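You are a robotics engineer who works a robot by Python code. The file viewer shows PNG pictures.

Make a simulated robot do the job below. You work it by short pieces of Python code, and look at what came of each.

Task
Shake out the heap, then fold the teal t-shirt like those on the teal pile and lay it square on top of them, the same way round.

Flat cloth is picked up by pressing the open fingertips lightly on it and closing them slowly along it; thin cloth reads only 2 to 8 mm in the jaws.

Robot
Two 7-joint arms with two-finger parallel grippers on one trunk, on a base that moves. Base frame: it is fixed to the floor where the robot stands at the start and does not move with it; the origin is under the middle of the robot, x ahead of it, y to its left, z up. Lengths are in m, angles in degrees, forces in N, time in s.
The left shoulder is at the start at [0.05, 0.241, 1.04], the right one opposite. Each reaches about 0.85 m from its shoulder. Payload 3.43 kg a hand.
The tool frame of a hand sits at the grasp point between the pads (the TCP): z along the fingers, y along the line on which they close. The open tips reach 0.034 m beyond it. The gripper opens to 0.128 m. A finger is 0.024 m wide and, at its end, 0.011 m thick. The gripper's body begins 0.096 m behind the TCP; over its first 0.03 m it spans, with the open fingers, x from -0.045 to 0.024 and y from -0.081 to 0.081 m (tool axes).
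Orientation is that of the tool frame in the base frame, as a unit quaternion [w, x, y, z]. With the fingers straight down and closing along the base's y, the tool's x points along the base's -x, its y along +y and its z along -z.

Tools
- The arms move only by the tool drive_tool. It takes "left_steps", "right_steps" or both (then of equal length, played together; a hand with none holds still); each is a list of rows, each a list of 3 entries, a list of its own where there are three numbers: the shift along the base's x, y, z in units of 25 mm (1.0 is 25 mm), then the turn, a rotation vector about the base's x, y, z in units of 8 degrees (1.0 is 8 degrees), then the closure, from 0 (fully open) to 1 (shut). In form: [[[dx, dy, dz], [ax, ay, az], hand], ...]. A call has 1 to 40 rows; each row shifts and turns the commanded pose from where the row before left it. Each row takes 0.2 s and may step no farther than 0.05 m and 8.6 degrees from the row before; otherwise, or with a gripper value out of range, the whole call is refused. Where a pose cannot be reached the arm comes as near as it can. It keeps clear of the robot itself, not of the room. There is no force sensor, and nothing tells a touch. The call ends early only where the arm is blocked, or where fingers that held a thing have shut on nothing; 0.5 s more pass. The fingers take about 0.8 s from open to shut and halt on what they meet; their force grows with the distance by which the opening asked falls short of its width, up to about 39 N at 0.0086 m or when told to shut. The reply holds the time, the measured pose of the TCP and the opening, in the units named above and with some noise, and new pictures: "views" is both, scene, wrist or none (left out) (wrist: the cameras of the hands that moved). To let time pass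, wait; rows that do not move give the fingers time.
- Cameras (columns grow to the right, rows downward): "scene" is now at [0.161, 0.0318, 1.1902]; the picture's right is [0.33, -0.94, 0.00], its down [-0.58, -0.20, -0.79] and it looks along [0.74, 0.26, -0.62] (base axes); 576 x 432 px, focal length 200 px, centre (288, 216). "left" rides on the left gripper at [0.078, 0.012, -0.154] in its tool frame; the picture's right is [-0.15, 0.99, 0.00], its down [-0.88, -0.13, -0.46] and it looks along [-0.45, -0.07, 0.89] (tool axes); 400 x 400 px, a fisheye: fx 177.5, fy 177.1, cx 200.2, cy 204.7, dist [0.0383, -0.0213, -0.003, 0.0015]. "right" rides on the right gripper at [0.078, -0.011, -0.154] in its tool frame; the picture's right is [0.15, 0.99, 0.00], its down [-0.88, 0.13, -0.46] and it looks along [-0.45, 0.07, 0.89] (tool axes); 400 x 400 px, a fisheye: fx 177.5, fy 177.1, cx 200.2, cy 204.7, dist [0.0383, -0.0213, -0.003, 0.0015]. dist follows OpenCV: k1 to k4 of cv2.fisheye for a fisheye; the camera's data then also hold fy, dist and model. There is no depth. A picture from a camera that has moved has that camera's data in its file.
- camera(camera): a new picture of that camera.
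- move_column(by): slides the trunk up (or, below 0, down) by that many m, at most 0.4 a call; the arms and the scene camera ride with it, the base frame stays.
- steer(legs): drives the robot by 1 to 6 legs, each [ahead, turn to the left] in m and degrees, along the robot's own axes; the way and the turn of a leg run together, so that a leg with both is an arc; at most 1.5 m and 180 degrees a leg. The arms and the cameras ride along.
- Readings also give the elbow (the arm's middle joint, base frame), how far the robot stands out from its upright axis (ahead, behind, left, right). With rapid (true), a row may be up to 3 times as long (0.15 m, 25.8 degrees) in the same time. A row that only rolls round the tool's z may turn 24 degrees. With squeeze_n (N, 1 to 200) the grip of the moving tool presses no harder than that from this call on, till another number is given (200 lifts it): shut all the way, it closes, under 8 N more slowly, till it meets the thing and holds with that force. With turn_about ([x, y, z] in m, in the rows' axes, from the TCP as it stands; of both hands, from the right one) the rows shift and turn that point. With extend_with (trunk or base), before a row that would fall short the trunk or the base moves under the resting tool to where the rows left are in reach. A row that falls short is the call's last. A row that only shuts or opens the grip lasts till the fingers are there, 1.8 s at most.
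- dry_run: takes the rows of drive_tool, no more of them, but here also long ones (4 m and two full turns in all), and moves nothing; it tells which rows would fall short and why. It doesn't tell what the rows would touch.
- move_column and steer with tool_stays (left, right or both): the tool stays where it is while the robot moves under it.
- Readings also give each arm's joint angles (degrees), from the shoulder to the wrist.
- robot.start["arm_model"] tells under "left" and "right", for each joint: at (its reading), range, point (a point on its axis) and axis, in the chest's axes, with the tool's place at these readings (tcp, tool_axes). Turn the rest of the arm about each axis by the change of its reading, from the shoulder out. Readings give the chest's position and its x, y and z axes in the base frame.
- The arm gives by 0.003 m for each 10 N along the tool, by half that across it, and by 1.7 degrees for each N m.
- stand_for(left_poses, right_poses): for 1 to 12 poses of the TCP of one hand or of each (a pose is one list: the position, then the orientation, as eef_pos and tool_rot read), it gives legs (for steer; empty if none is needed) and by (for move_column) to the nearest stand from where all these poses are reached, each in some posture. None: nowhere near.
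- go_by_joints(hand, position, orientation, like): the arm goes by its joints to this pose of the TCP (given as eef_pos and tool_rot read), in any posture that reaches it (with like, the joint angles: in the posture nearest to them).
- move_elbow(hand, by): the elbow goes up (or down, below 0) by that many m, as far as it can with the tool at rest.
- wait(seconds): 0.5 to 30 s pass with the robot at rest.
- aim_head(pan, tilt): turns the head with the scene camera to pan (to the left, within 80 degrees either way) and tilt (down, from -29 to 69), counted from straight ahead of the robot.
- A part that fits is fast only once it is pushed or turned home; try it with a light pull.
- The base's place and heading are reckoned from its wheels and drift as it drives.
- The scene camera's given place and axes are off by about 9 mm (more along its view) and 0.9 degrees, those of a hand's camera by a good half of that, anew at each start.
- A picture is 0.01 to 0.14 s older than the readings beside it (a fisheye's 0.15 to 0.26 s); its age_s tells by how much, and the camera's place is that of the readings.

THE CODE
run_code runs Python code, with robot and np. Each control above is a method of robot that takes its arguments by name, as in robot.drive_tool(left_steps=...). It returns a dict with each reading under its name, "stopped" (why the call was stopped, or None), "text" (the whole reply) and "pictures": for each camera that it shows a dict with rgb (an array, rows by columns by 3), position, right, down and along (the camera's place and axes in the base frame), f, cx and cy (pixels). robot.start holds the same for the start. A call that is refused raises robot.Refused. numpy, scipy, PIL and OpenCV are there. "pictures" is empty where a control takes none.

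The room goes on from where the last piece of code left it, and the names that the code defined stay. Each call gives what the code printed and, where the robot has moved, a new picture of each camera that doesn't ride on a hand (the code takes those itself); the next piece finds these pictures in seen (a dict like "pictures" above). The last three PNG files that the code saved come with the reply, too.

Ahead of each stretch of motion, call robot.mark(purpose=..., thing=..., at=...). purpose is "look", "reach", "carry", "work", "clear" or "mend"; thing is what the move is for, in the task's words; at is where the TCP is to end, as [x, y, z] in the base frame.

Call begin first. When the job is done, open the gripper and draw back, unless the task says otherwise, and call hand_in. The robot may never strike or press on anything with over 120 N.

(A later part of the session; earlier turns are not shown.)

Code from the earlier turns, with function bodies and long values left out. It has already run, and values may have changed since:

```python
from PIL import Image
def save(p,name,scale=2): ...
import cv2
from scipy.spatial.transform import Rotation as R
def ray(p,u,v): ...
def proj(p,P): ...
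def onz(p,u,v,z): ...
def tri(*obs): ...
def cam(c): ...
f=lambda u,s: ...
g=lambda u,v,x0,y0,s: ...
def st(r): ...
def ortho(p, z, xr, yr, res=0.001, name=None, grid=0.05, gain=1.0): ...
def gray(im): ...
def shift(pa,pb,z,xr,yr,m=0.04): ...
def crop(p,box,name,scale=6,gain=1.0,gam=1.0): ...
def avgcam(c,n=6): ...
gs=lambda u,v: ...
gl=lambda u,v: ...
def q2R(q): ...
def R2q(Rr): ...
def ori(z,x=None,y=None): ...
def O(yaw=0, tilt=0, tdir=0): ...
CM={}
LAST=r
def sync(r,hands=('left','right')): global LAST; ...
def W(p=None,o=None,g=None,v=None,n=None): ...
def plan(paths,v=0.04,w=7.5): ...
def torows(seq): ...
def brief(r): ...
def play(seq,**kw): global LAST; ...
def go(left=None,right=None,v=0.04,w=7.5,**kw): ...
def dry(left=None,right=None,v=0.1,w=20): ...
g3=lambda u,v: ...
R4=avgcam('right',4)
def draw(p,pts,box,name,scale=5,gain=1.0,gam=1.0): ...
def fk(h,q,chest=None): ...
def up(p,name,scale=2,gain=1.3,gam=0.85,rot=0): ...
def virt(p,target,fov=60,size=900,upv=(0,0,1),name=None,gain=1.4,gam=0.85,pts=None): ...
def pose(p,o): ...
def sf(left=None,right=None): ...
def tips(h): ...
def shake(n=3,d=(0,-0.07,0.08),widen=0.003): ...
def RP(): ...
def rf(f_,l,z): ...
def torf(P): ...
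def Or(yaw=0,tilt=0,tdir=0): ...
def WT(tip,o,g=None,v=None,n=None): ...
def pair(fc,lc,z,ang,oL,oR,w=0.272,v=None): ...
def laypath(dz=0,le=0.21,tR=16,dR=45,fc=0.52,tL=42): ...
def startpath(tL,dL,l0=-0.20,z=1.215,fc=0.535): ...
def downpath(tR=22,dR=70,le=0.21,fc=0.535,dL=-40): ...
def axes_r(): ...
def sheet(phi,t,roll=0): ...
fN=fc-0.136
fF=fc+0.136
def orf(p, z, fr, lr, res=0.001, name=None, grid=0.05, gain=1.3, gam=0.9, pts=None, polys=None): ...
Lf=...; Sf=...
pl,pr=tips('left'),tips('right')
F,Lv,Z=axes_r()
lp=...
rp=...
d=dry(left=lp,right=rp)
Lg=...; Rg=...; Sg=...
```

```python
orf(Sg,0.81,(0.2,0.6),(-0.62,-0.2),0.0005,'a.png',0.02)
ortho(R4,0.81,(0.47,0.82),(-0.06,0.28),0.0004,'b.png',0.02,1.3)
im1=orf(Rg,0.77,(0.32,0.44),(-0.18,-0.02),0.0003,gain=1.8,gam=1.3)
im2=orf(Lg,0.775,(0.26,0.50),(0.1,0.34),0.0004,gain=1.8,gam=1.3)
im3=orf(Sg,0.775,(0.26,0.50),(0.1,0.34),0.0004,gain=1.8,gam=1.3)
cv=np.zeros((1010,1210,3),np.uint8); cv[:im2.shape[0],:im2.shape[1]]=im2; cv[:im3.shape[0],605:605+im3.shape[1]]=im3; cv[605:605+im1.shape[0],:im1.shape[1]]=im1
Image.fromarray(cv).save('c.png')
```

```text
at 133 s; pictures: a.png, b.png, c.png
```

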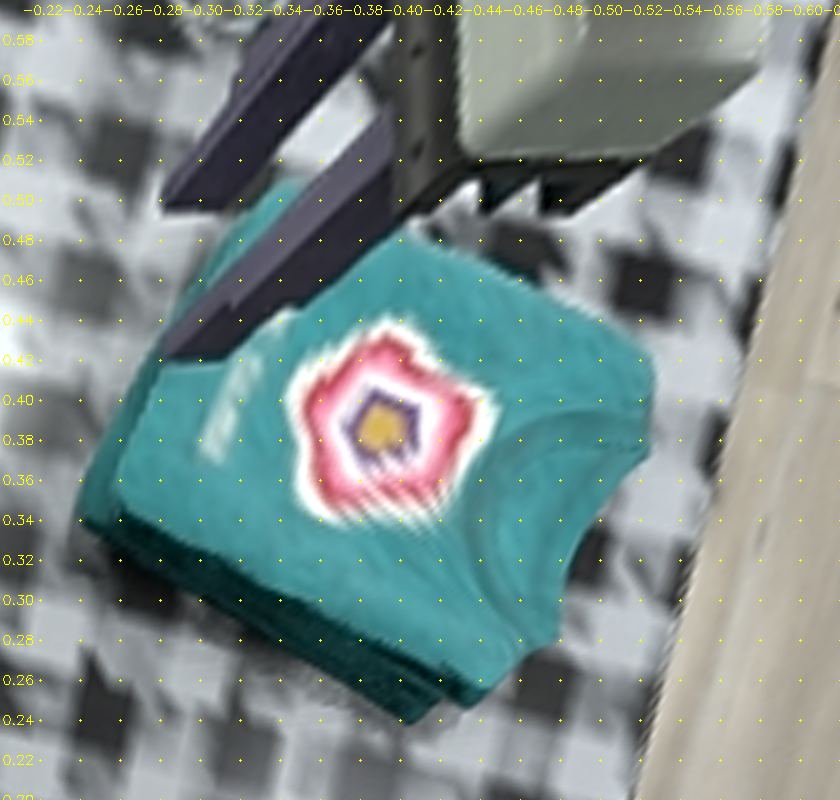

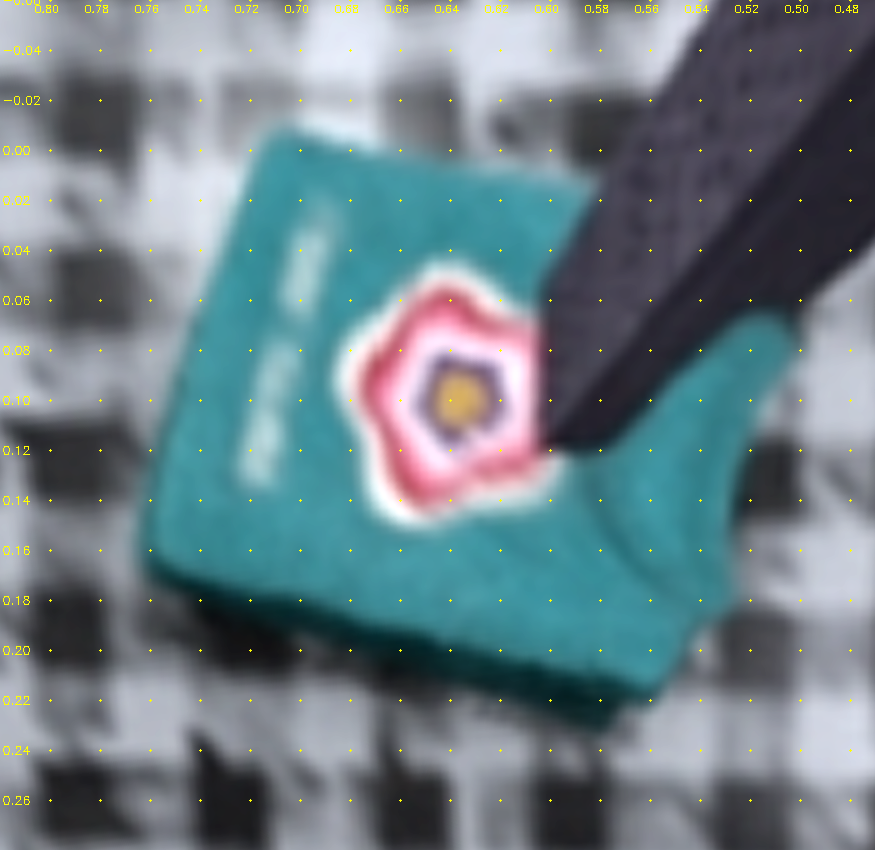

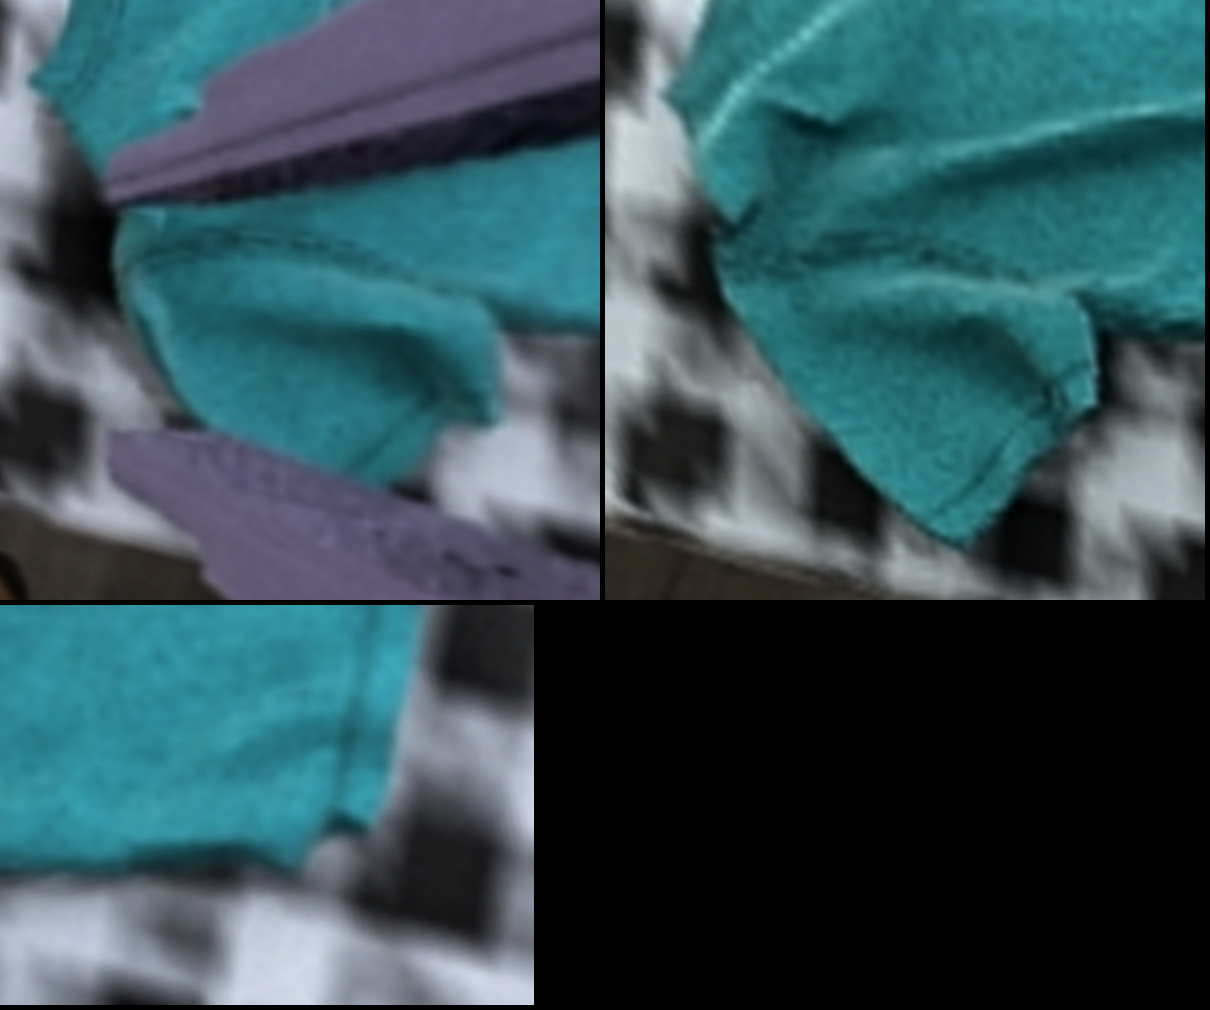

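```python
cl=lambda w:1-w/0.128
oV=Or(-90,0,0)
lp=[WT(rf(0.31,0.22,0.85),oV,cl(0.041)),WT(rf(0.2945,0.198,0.80),oV,v=0.025)]
rp=[WT(rf(0.37,-0.11,0.85),oV,cl(0.036)),WT(rf(0.3675,-0.09,0.80),oV,v=0.025)]
d=dry(left=lp,right=rp)
if 'every row' in d['text']:
    robot.mark(purpose="reach",thing="near sleeve and hem corner of the teal t-shirt",at=[float(x) for x in rf(0.2945,0.198,0.798)])
    r=go(left=lp,right=rp,v=0.04)
    Rh=avgcam('right',4);Lh=avgcam('left',4)
    def pads(h,dz=0):
        p,o=CM[h]; w=LAST[h+'_grip_width']/2; out=[]
        for s in(1,-1): out.append([torf(p+o.apply([x,s*y,0.034])) for x,y in[(-.012,w),(.012,w),(.012,w+.011),(-.012,w+.011)]])
        return out
    orf(Lh,0.768,(0.22,0.48),(0.08,0.36),0.0003,'a.png',0.02,polys=pads('left'))
    orf(Rh,0.768,(0.28,0.54),(-0.2,0.08),0.0003,'b.png',0.02,polys=pads('right'))
    for z in [0.758,0.762,0.766,0.77]:
        print(z,shift(Lh,Lg,z,(1.25,1.31),(0.29,0.335),0.015),shift(Rh,Rg,z,(0.92,0.99),(0.215,0.29),0.015),shift(Rh,Sg,z,(0.92,0.99),(0.215,0.29),0.015))
```

```text
every row is in reach
left [1.1948, 0.32, 0.8337] err [-0.     -0.0008 -0.0003] 0.4 grip 0.0423 J [51.6, 54.5, -82.1, 129.8, 57.7, -85.9, -15.3] elb [1.449, 0.478, 1.102]
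right [0.931, 0.1827, 0.8334] err [-0.0004 -0.0009 -0.0006] 0.1 grip 0.0375 J [95.1, 21.2, -125.4, 108.6, -96.7, 56.8, -2.1] elb [0.683, 0.154, 1.236]
t 134.9 stopped None chest [0.9325, 0.5673, 1.2213] [0.9344, 0.5619, -76.7] {"left joints allow a turn about the tool's z of": [160.0, -210.0], "right joints allow a turn about the tool's z of": [180.0, -170.0]}
0.758 (np.float64(-0.004), np.float64(0.003), 0.67) (np.float64(-0.004), np.float64(0.002), 0.96) (np.float64(-0.005), np.float64(-0.001), 0.96)
0.762 (np.float64(-0.002), np.float64(0.002), 0.68) (np.float64(-0.005), np.float64(0.001), 0.95) (np.float64(-0.006), np.float64(0.001), 0.95)
0.766 (np.float64(0.0), np.float64(0.001), 0.68) (np.float64(-0.007), np.float64(0.001), 0.95) (np.float64(-0.007), np.float64(0.003), 0.95)
0.77 (np.float64(0.001), np.float64(0.001), 0.68) (np.float64(-0.009), np.float64(0.001), 0.95) (np.float64(-0.008), np.float64(0.005), 0.94)
at 135 s; pictures: scene, a.png, b.png
```

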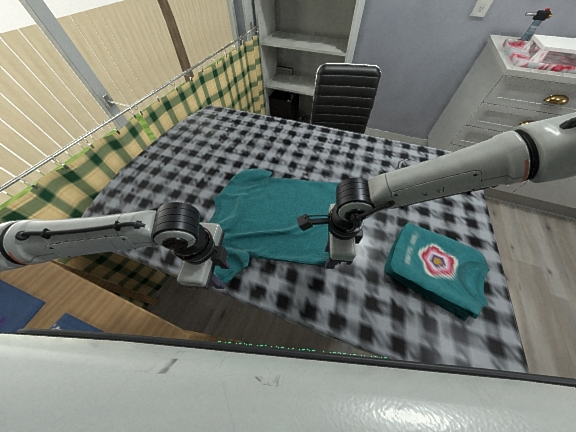

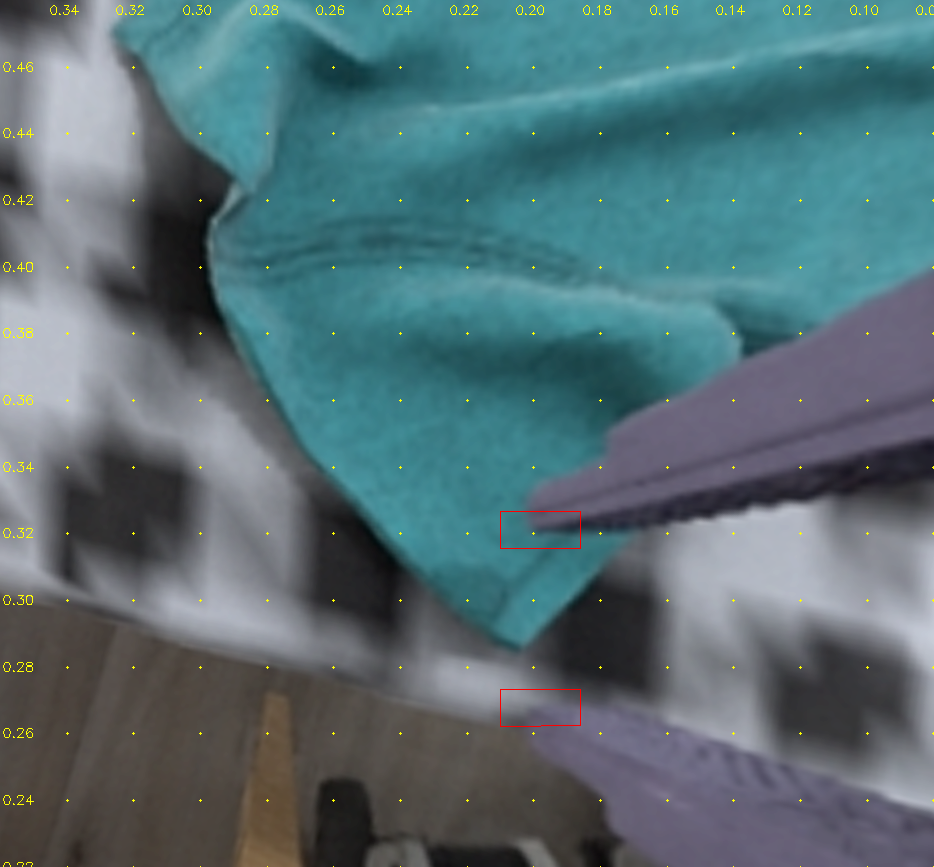

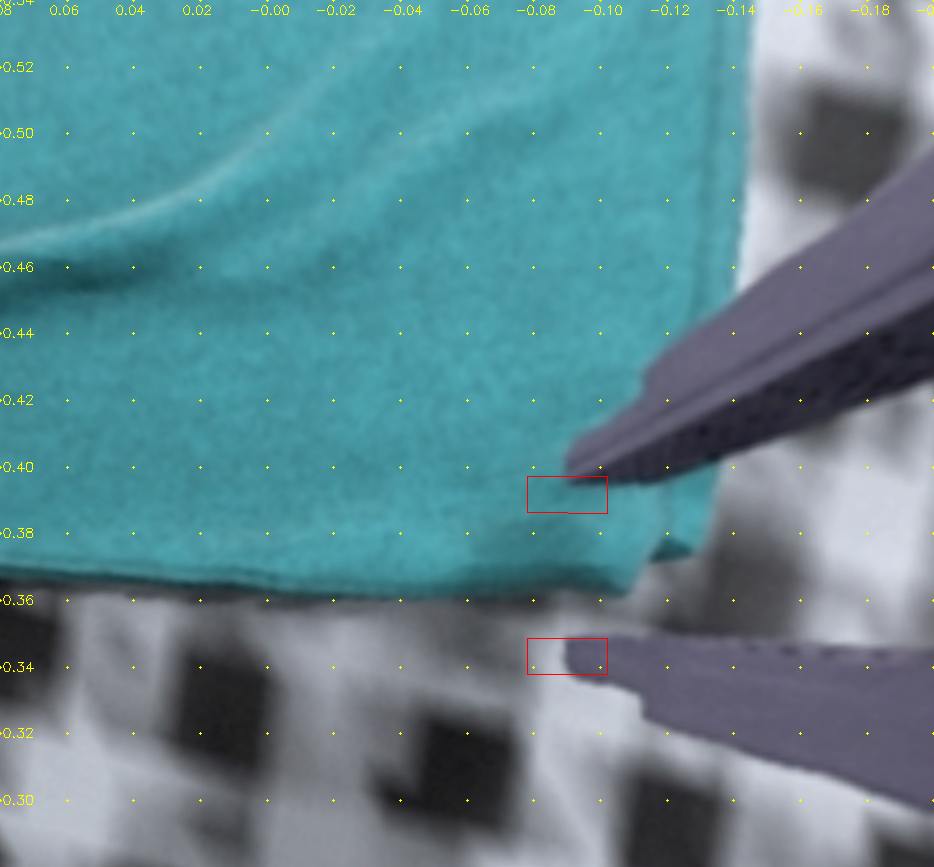

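```python
lp=[WT(rf(0.2995,0.204,0.775),oV,cl(0.037),v=0.013),WT(rf(0.2995,0.204,0.7645),oV,v=0.006)]
rp=[WT(rf(0.3685,-0.09,0.775),oV,v=0.013),WT(rf(0.3685,-0.09,0.7645),oV,v=0.006)]
r=go(left=lp,right=rp)
Rh=avgcam('right',2);Lh=avgcam('left',2)
crop(Lh,(140,130,260,250),'a.png',7,1.3);crop(Rh,(140,130,260,250),'b.png',7,1.3)
```

```text
left [1.2017, 0.3161, 0.7987] err [-0.0001 -0.0013  0.0002] 0.3 grip 0.0361 J [48.5, 53.9, -83.9, 124.7, 53.9, -81.5, -17.8] elb [1.446, 0.483, 1.091]
right [0.9309, 0.1821, 0.7987] err [-0.0007 -0.0005  0.0002] 0.1 grip 0.0375 J [90.6, 19.8, -127.1, 104.9, -100.3, 54.4, -1.6] elb [0.69, 0.153, 1.212]
t 136.5 stopped None chest [0.9326, 0.5673, 1.2213] [0.9344, 0.5619, -76.7] {"left joints allow a turn about the tool's z of": [180.0, -230.0], "right joints allow a turn about the tool's z of": [180.0, -170.0]}
at 137 s; pictures: scene, a.png, b.png
```

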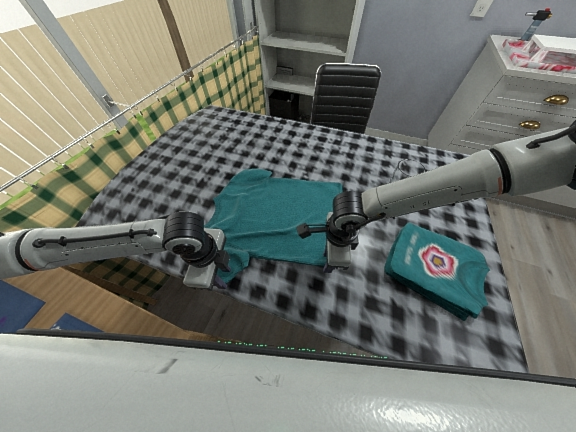

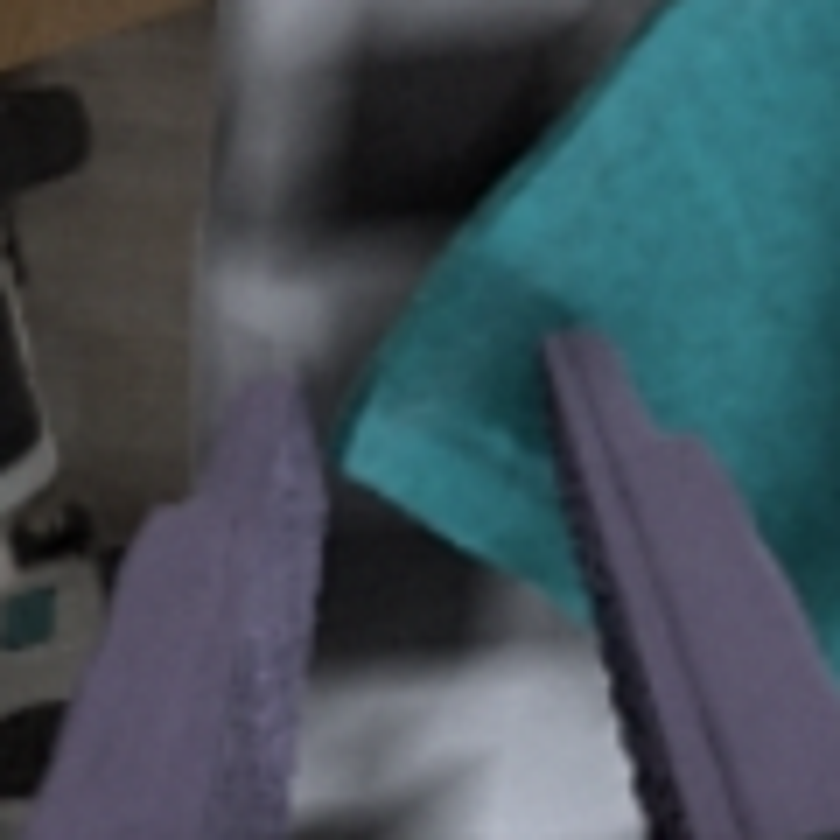

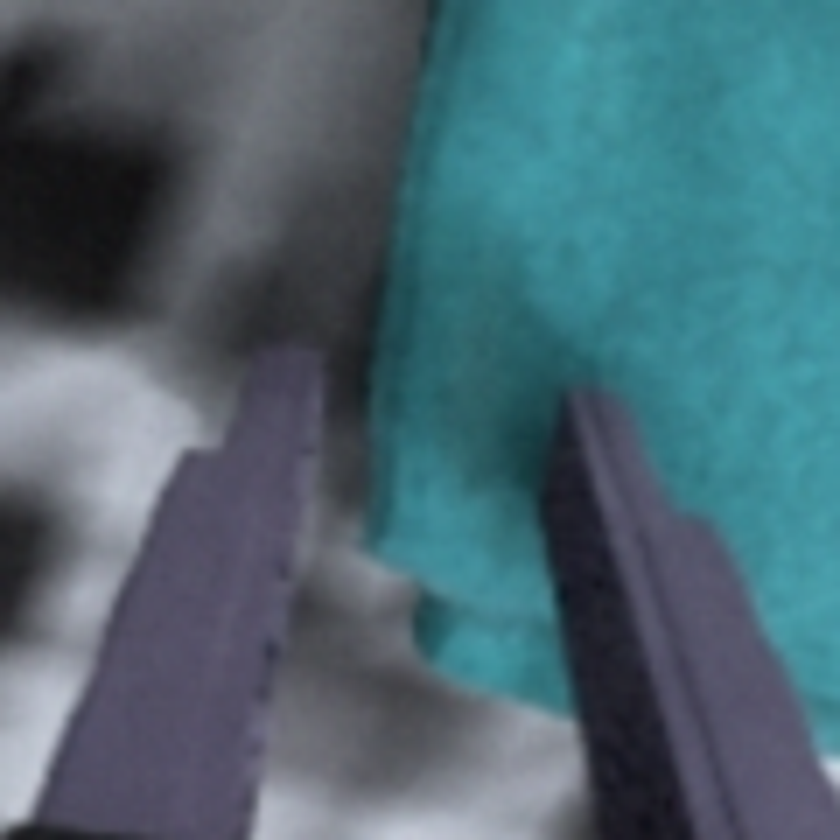

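```python
r=go(left=[WT(rf(0.2995,0.204,0.760),oV,n=2)],right=[WT(rf(0.3685,-0.09,0.760),oV,n=2)])
Rh=avgcam('right',2);Lh=avgcam('left',2)
crop(Lh,(140,130,260,250),'a.png',7,1.3);crop(Rh,(140,130,260,250),'b.png',7,1.3)
```

```text
left [1.2017, 0.3161, 0.7975] err [-0.0001 -0.0013  0.0035] 0.4 grip 0.0361 J [48.3, 53.8, -84.0, 124.5, 53.5, -81.2, -17.8] elb [1.445, 0.483, 1.091]
right [0.931, 0.1821, 0.7967] err [-0.0006 -0.0005  0.0027] 0.2 grip 0.0375 J [90.2, 19.7, -127.2, 104.6, -100.7, 54.2, -1.5] elb [0.691, 0.153, 1.211]
t 137.1 stopped None chest [0.9322, 0.5681, 1.2216] [0.9344, 0.5619, -76.7] {"left joints allow a turn about the tool's z of": [180.0, -230.0], "right joints allow a turn about the tool's z of": [180.0, -170.0]}
at 137 s; pictures: scene, a.png, b.png
```

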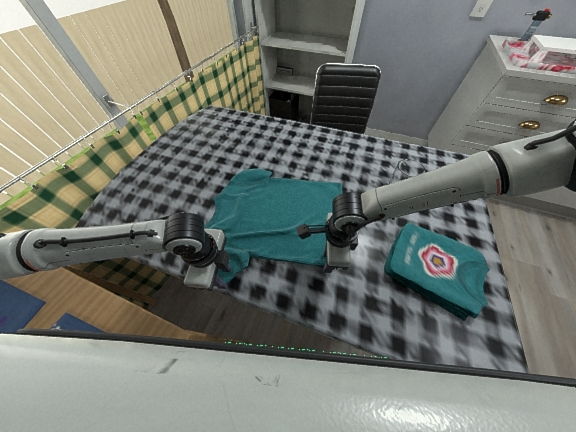

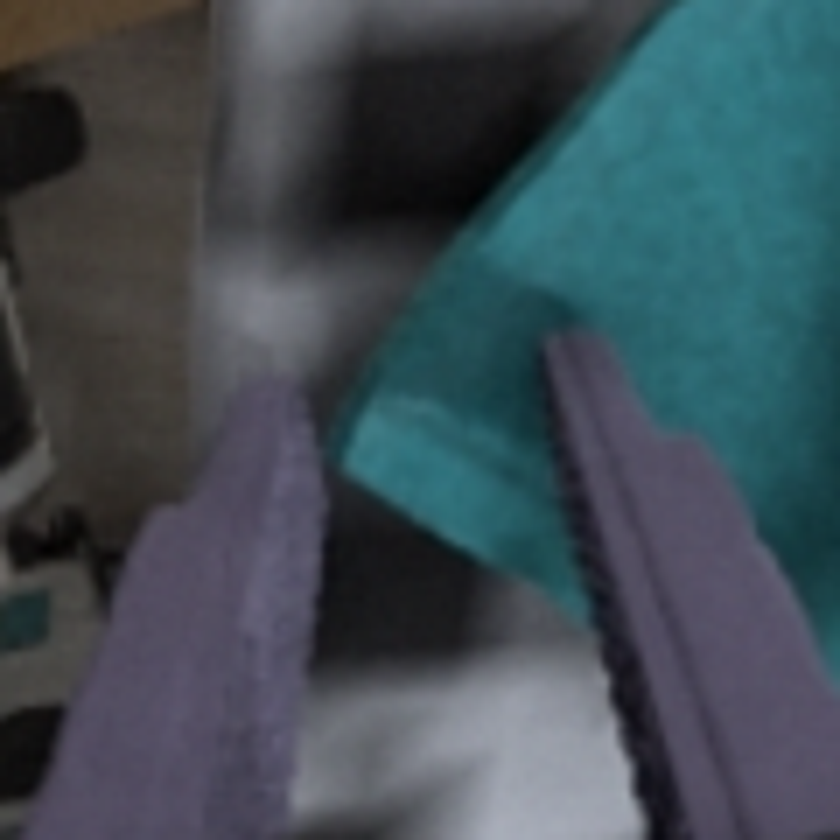

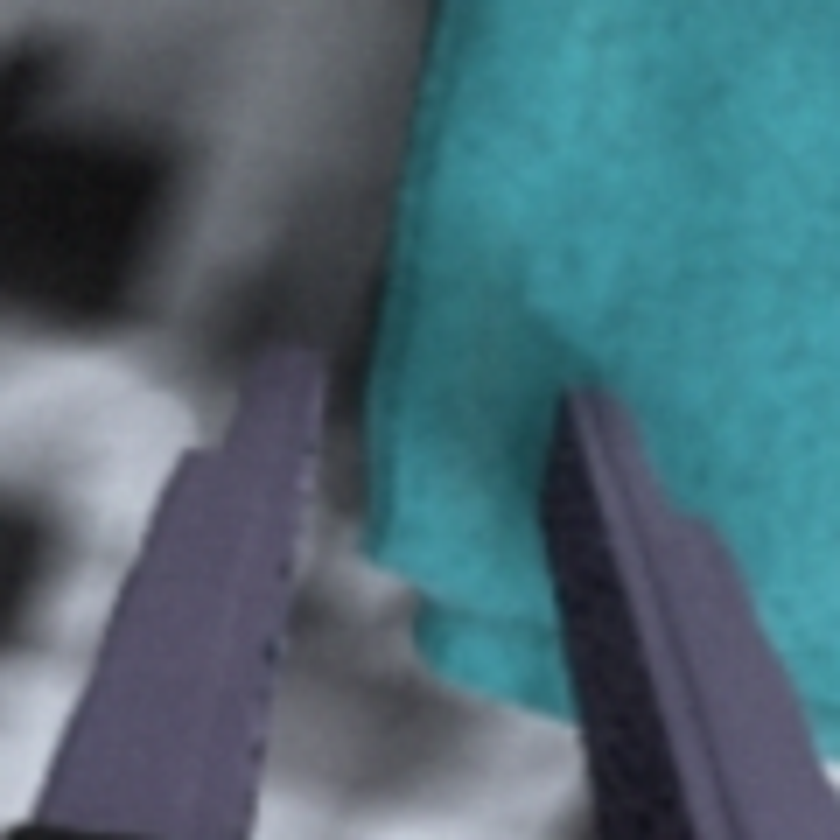

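```python
ZT=0.762
robot.mark(purpose="work",thing="fold the near side of the teal t-shirt in",at=[float(x) for x in rf(0.555,0.204,0.81)])
r=go(left=[WT(rf(0.3145,0.204,0.762),oV,cl(0.006),n=7),W(g=1.,n=1),W(n=1)],right=[WT(rf(0.3845,-0.09,0.7615),oV,cl(0.006),n=7),W(g=1.,n=1),W(n=1)])
Rh=avgcam('right',2);Lh=avgcam('left',2)
crop(Lh,(140,130,260,250),'a.png',7,1.3);crop(Rh,(140,130,260,250),'b.png',7,1.3)
```

```text
left [1.2046, 0.3016, 0.7979] err [-0.0007 -0.0012  0.0019] 0.6 grip 0.0028 J [49.2, 52.9, -83.2, 122.1, 55.0, -81.0, -19.7] elb [1.443, 0.477, 1.091]
right [0.9344, 0.166, 0.7972] err [-0.0009 -0.001   0.0017] 0.4 grip 0.0031 J [90.0, 19.8, -126.3, 101.2, -97.8, 54.3, -6.3] elb [0.69, 0.153, 1.209]
t 140.0 stopped None chest [0.9325, 0.5676, 1.2213] [0.9344, 0.5619, -76.7] {"left joints allow a turn about the tool's z of": [160.0, -230.0], "right joints allow a turn about the tool's z of": [180.0, -160.0]}
at 140 s; pictures: scene, a.png, b.png
```

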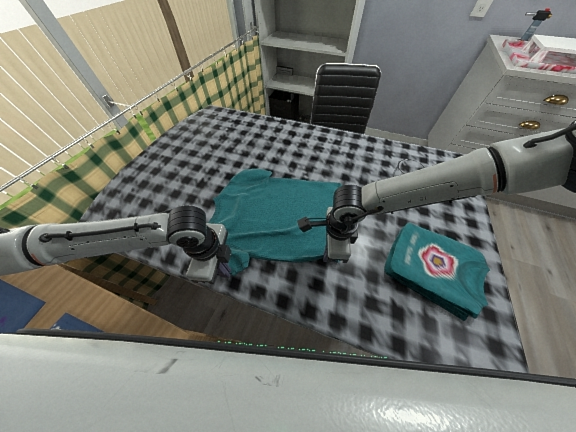

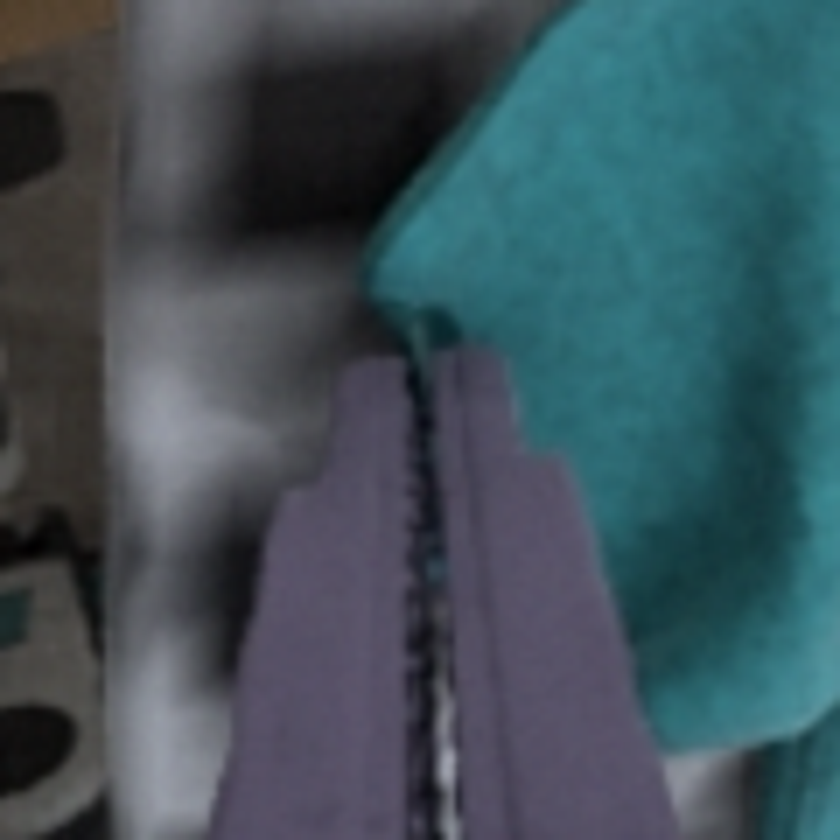

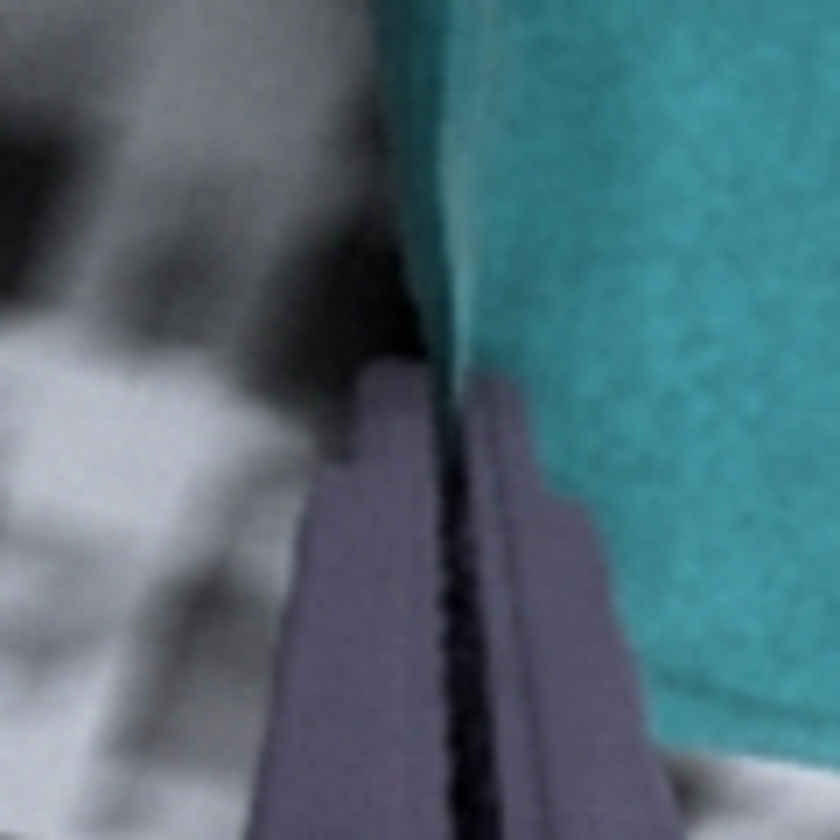

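```python
def arc(f0,f1,l0,l1,z0,z1,hgt,ofun,N=12):
    out=[]
    for i in range(1,N+1):
        th=np.pi*i/N; s=(1-np.cos(th))/2
        out.append(WT(rf(f0+(f1-f0)*s,l0+(l1-l0)*s,z0+(z1-z0)*i/N+hgt*np.sin(th)),ofun(i/N)))
    return out
lp=arc(0.3145,0.556,0.204,0.206,0.764,0.786,0.10,lambda t:oV)
rp=arc(0.3845,0.484,-0.09,-0.092,0.764,0.778,0.042,lambda t:oV)
d=dry(left=lp,right=rp)
if 'every row' in d['text']:
    r=go(left=lp,right=rp)
    Rh=avgcam('right',4);Lh=avgcam('left',4);Sh=avgcam('scene',4)
    orf(Sh,0.772,(0.3,0.8),(-0.25,0.4),0.0006,'a.png')
    orf(Lh,0.772,(0.36,0.72),(0.0,0.38),0.0004,'b.png',0.02)
    orf(Rh,0.772,(0.34,0.68),(-0.22,0.14),0.0004,'c.png',0.02)
```

```text
every row is in reach
left [1.2635, 0.067, 0.8204] err [ 0.0007 -0.0012  0.0004] 0.5 grip 0.0028 J [65.8, 27.3, -77.6, 64.2, 70.0, -81.2, -54.2] elb [1.36, 0.348, 1.107]
right [0.9551, 0.0694, 0.8122] err [-0.0011 -0.0003  0.0002] 0.4 grip 0.0031 J [88.7, 16.3, -121.2, 79.6, -85.1, 58.4, -27.8] elb [0.71, 0.153, 1.202]
t 142.9 stopped None chest [0.9325, 0.5674, 1.2198] [0.9344, 0.5619, -76.7] {"left joints allow a turn about the tool's z of": [120.0, -270.0], "right joints allow a turn about the tool's z of": [210.0, -140.0]}
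at 143 s; pictures: scene, a.png, b.png, c.png
```

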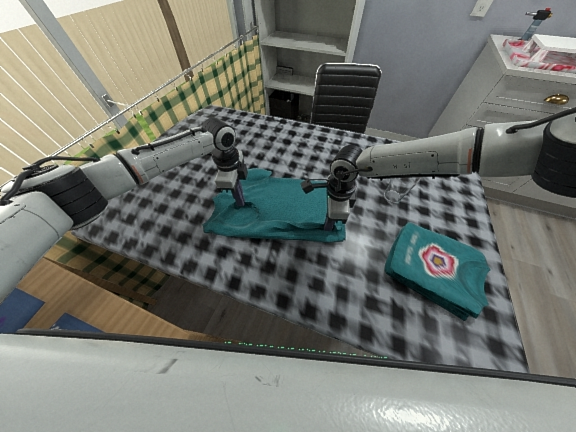

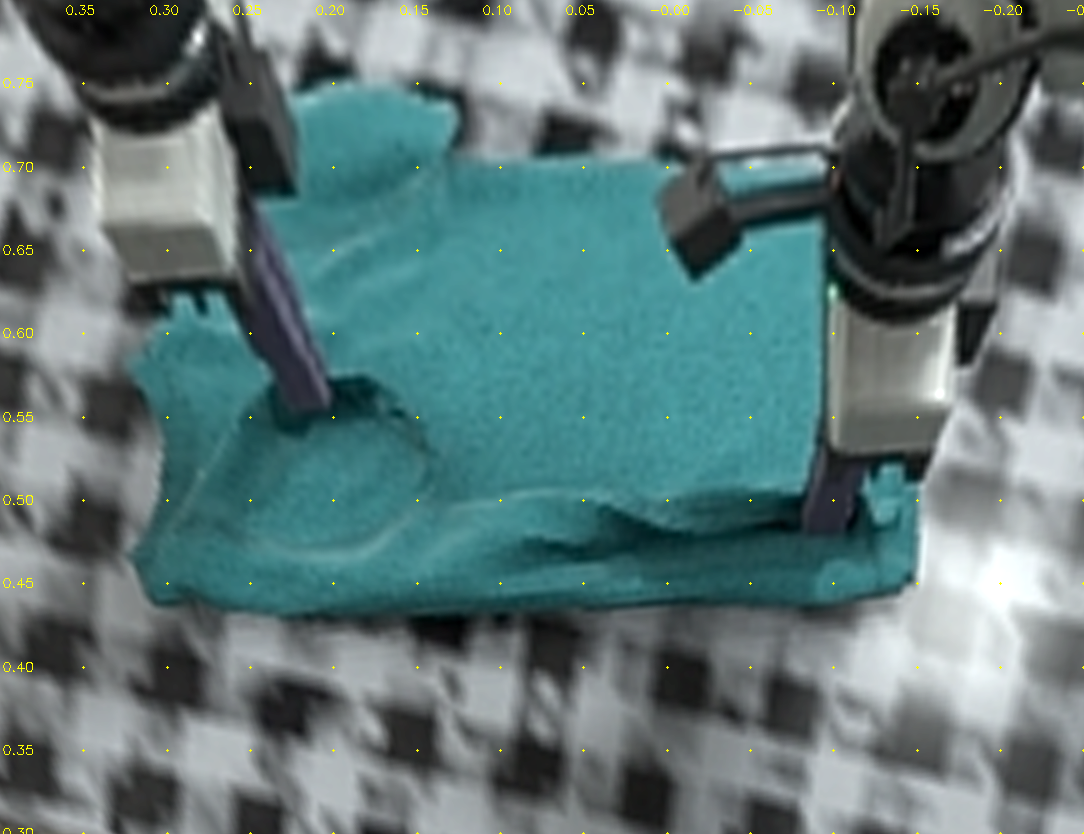

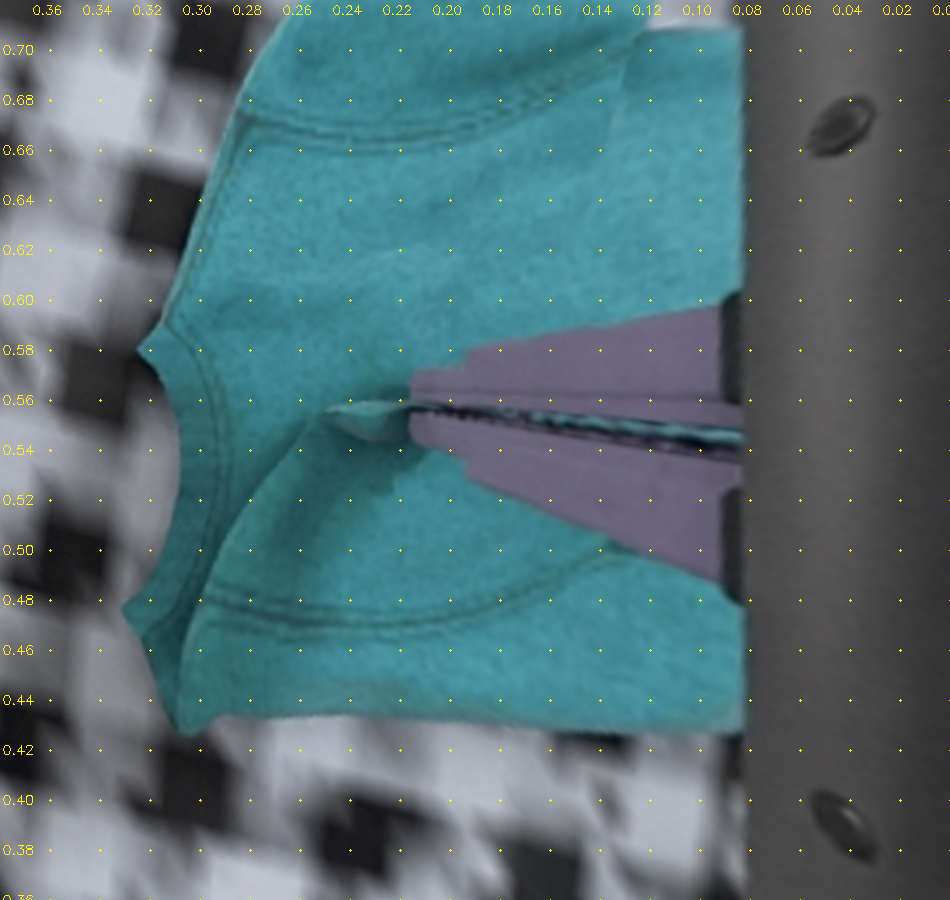

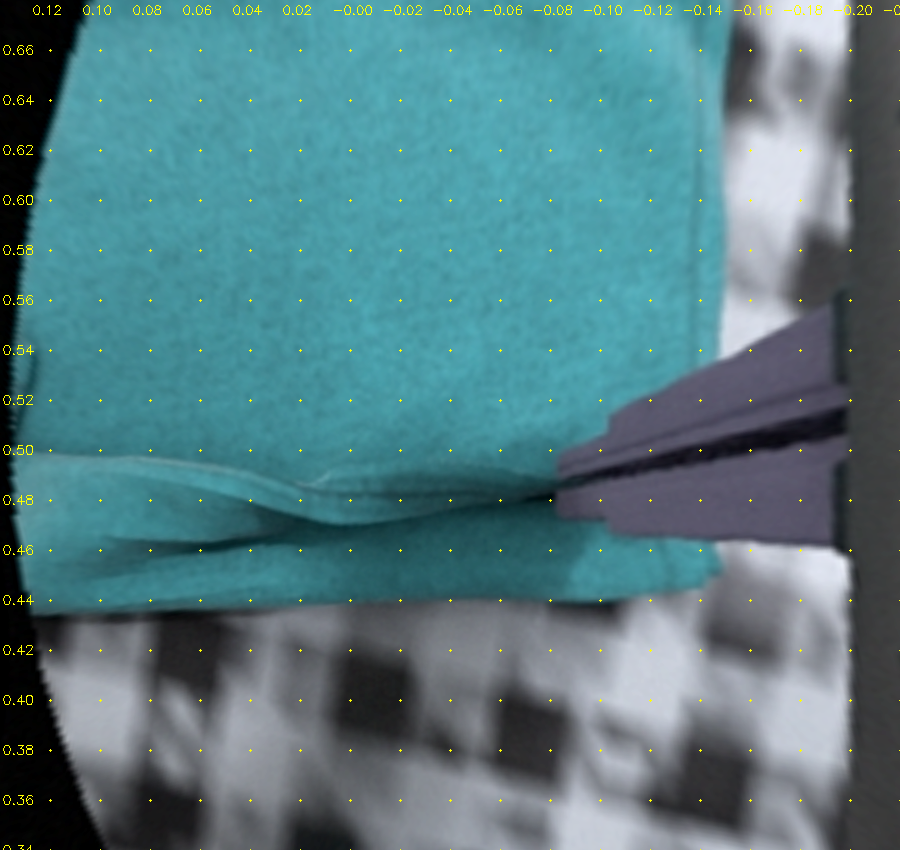

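```python
lp=[WT(rf(0.557,0.206,0.773),oV,n=2),WT(rf(0.577,0.206,0.773),oV,cl(0.044),n=4),W(n=2),WT(rf(0.60,0.206,0.785),oV,v=0.012),WT(rf(0.62,0.215,0.86),Or(-80,6,0),v=0.03)]
rp=[WT(rf(0.485,-0.092,0.771),oV,n=2),WT(rf(0.505,-0.092,0.771),oV,cl(0.044),n=4),W(n=2),WT(rf(0.528,-0.092,0.783),oV,v=0.012),WT(rf(0.58,-0.11,0.86),Or(-95,6,30),v=0.03)]
d=dry(left=lp,right=rp)
if 'every row' in d['text']:
    robot.mark(purpose="clear",thing="near side of the teal t-shirt",at=[float(x) for x in lp[-1]['p']])
    r=go(left=lp,right=rp)
    Rh=avgcam('right',4);Lh=avgcam('left',4);Sh=avgcam('scene',4)
    orf(Sh,0.772,(0.3,0.8),(-0.25,0.4),0.0006,'a.png')
    orf(Lh,0.772,(0.40,0.80),(0.0,0.38),0.0004,'b.png',0.02)
    orf(Rh,0.772,(0.38,0.76),(-0.22,0.16),0.0004,'c.png',0.02)
```

```text
every row is in reach
left [1.2856, 0.0093, 0.8942] err [ 0.0002 -0.0021  0.0004] 0.5 grip 0.044 J [72.8, 24.0, -73.2, 56.6, 68.3, -83.8, -49.4] elb [1.349, 0.327, 1.139]
right [0.9578, -0.0262, 0.8941] err [-0.0005 -0.0009  0.0003] 0.3 grip 0.0442 J [92.9, 17.2, -114.1, 65.9, -79.0, 64.4, -38.3] elb [0.707, 0.153, 1.227]
t 146.6 stopped None chest [0.9326, 0.5672, 1.2198] [0.9344, 0.5619, -76.7] {"left joints allow a turn about the tool's z of": [120.0, -230.0], "right joints allow a turn about the tool's z of": [220.0, -130.0]}
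at 147 s; pictures: scene, a.png, b.png, c.png
```

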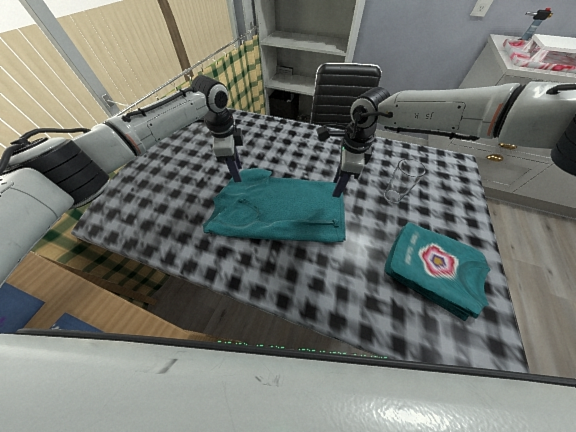

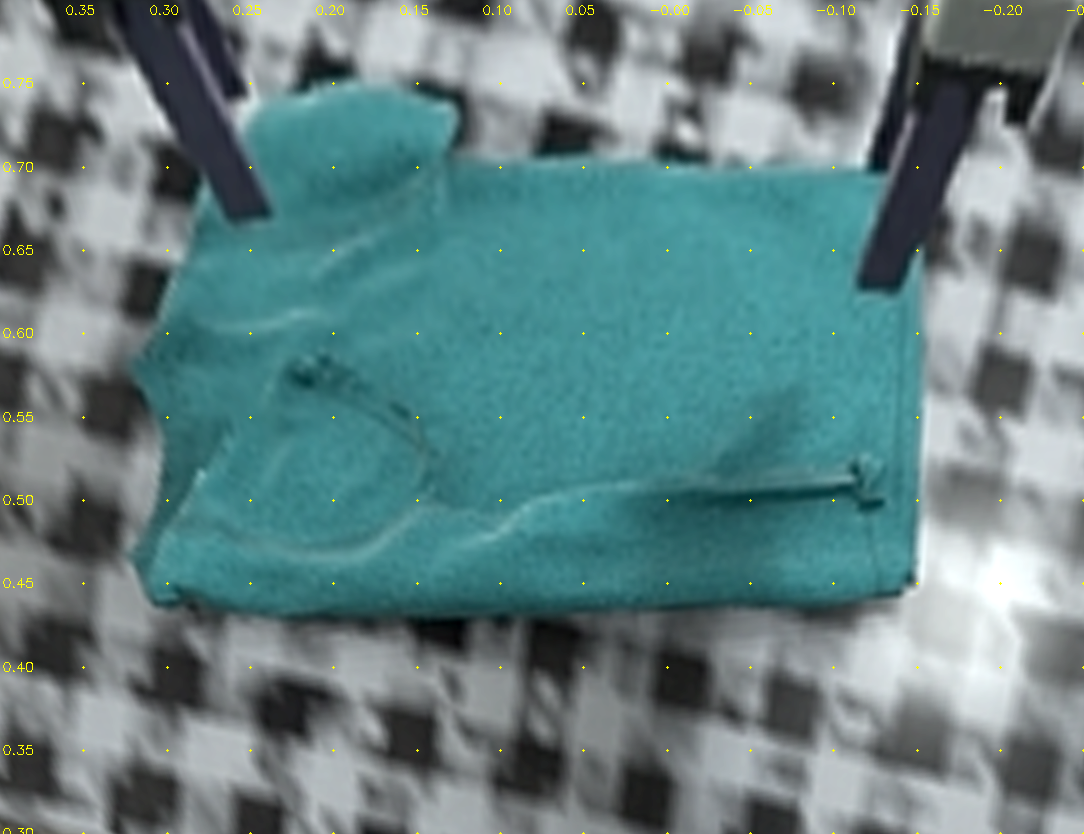

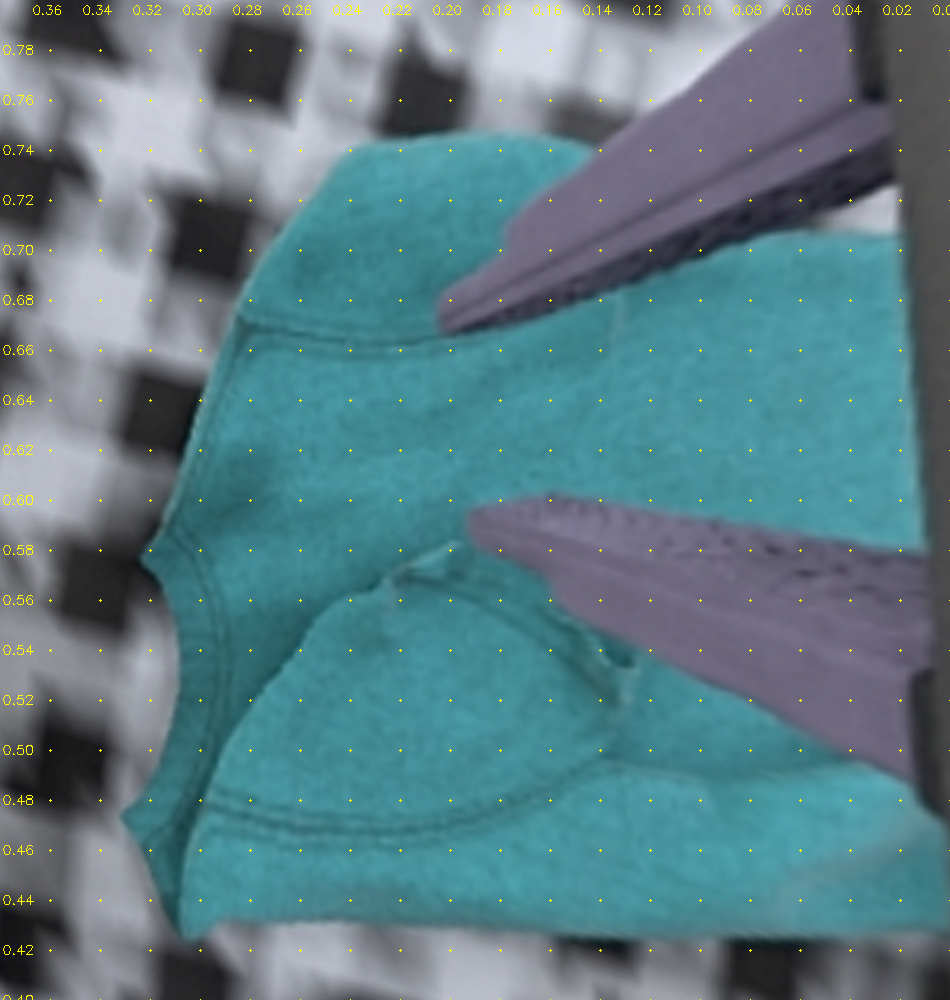

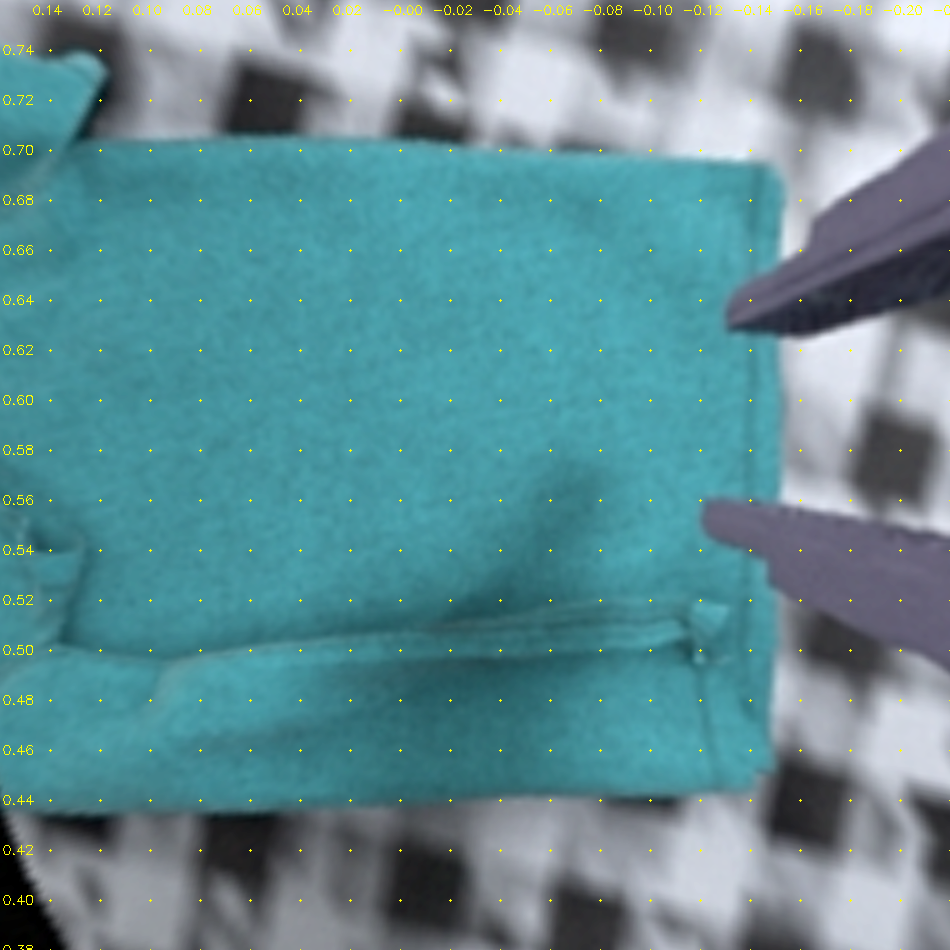

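```python
robot.mark(purpose="reach",thing="far sleeve and hem corner of the teal t-shirt",at=[float(x) for x in rf(0.72,0.24,0.83)])
r=robot.move_column(by=-0.14,tool_stays='both'); brief(r); sync(r)
def nvec(al): a=np.radians(al); return np.array([np.cos(a),np.sin(a)])
# closing axis at angle al from ahead (toward left): yaw = al-90
def Oc(al,tilt,tdir): return Or(al-90,tilt,tdir)
cL=np.array([0.742,0.243]); nL=nvec(45); inL=cL-0.030*nL; wL=0.045; ceL=inL+wL/2*nL
cR=np.array([0.696,-0.152]); nR=nvec(-35); inR=cR-0.032*nR; wR=0.045; ceR=inR+wR/2*nR
oL0=Oc(45,28,-37); oR0=Oc(-35,14,53)
print(ceL,ceR)
lp=[WT(rf(*ceL,0.81),oL0,cl(wL)),WT(rf(*ceL,0.767),oL0)]
rp=[WT(rf(*ceR,0.81),oR0,cl(wR)),WT(rf(*ceR,0.765),oR0)]
d=dry(left=lp,right=rp)
```

```text
left [1.2855, 0.0097, 0.8946] err [ 0.0001 -0.0017  0.0008] 0.4 grip 0.044 J [86.1, 25.0, -71.6, 59.1, 74.6, -97.2, -48.4] elb [1.356, 0.319, 1.069]
right [0.9576, -0.0262, 0.894] err [-0.0007 -0.0009  0.0002] 0.2 grip 0.0442 J [106.3, 18.9, -109.9, 68.1, -71.5, 77.1, -39.4] elb [0.695, 0.163, 1.159]
t 149.4 stopped None chest [0.9326, 0.5673, 1.0818] [0.9344, 0.5619, -76.7] {}
[0.7366967 0.2376967] [ 0.68821806 -0.14655102]
every row is in reach
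at 149 s; pictures: scene
```

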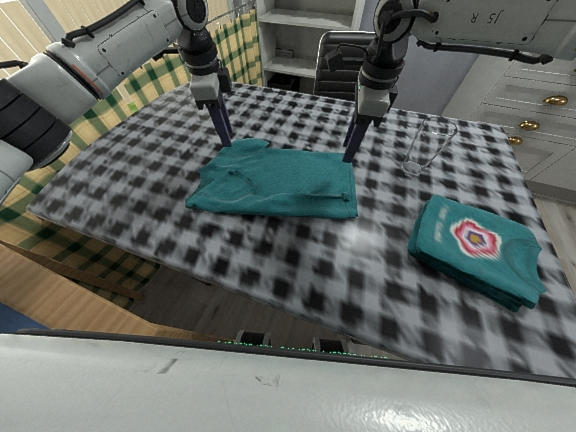

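```python
r=go(left=[WT(rf(*ceL,0.805),oL0,cl(wL))],right=[WT(rf(*ceR,0.805),oR0,cl(wR))],v=0.035)
Rh=avgcam('right',4);Lh=avgcam('left',4);Sh=avgcam('scene',4)
orf(Lh,0.772,(0.6,0.82),(0.08,0.34),0.0003,'a.png',0.02,polys=pads('left'))
orf(Rh,0.768,(0.56,0.78),(-0.24,0.02),0.0003,'b.png',0.02,polys=pads('right'))
virt(Lh,rf(0.72,0.22,0.775),50,800,name='c.png',gain=1.5,gam=1.1);
```

```text
left [1.3412, -0.086, 0.8356] err [-0.0004 -0.0003  0.0006] 0.1 grip 0.044 J [78.2, 20.9, -59.5, 32.4, 76.3, -69.8, -39.4] elb [1.338, 0.312, 1.0311]
right [0.9425, -0.1379, 0.8385] err [-0.0001  0.0004  0.0005] 0.2 grip 0.0442 J [91.6, 6.3, -105.8, 21.9, -66.0, 74.9, -41.5] elb [0.766, 0.158, 1.085]
t 151.2 stopped None chest [0.9323, 0.5674, 1.0818] [0.9344, 0.562, -76.7] {"left joints allow a turn about the tool's z of": [130.0, -210.0], "right joints allow a turn about the tool's z of": [210.0, -130.0]}
at 151 s; pictures: scene, a.png, b.png, c.png
```

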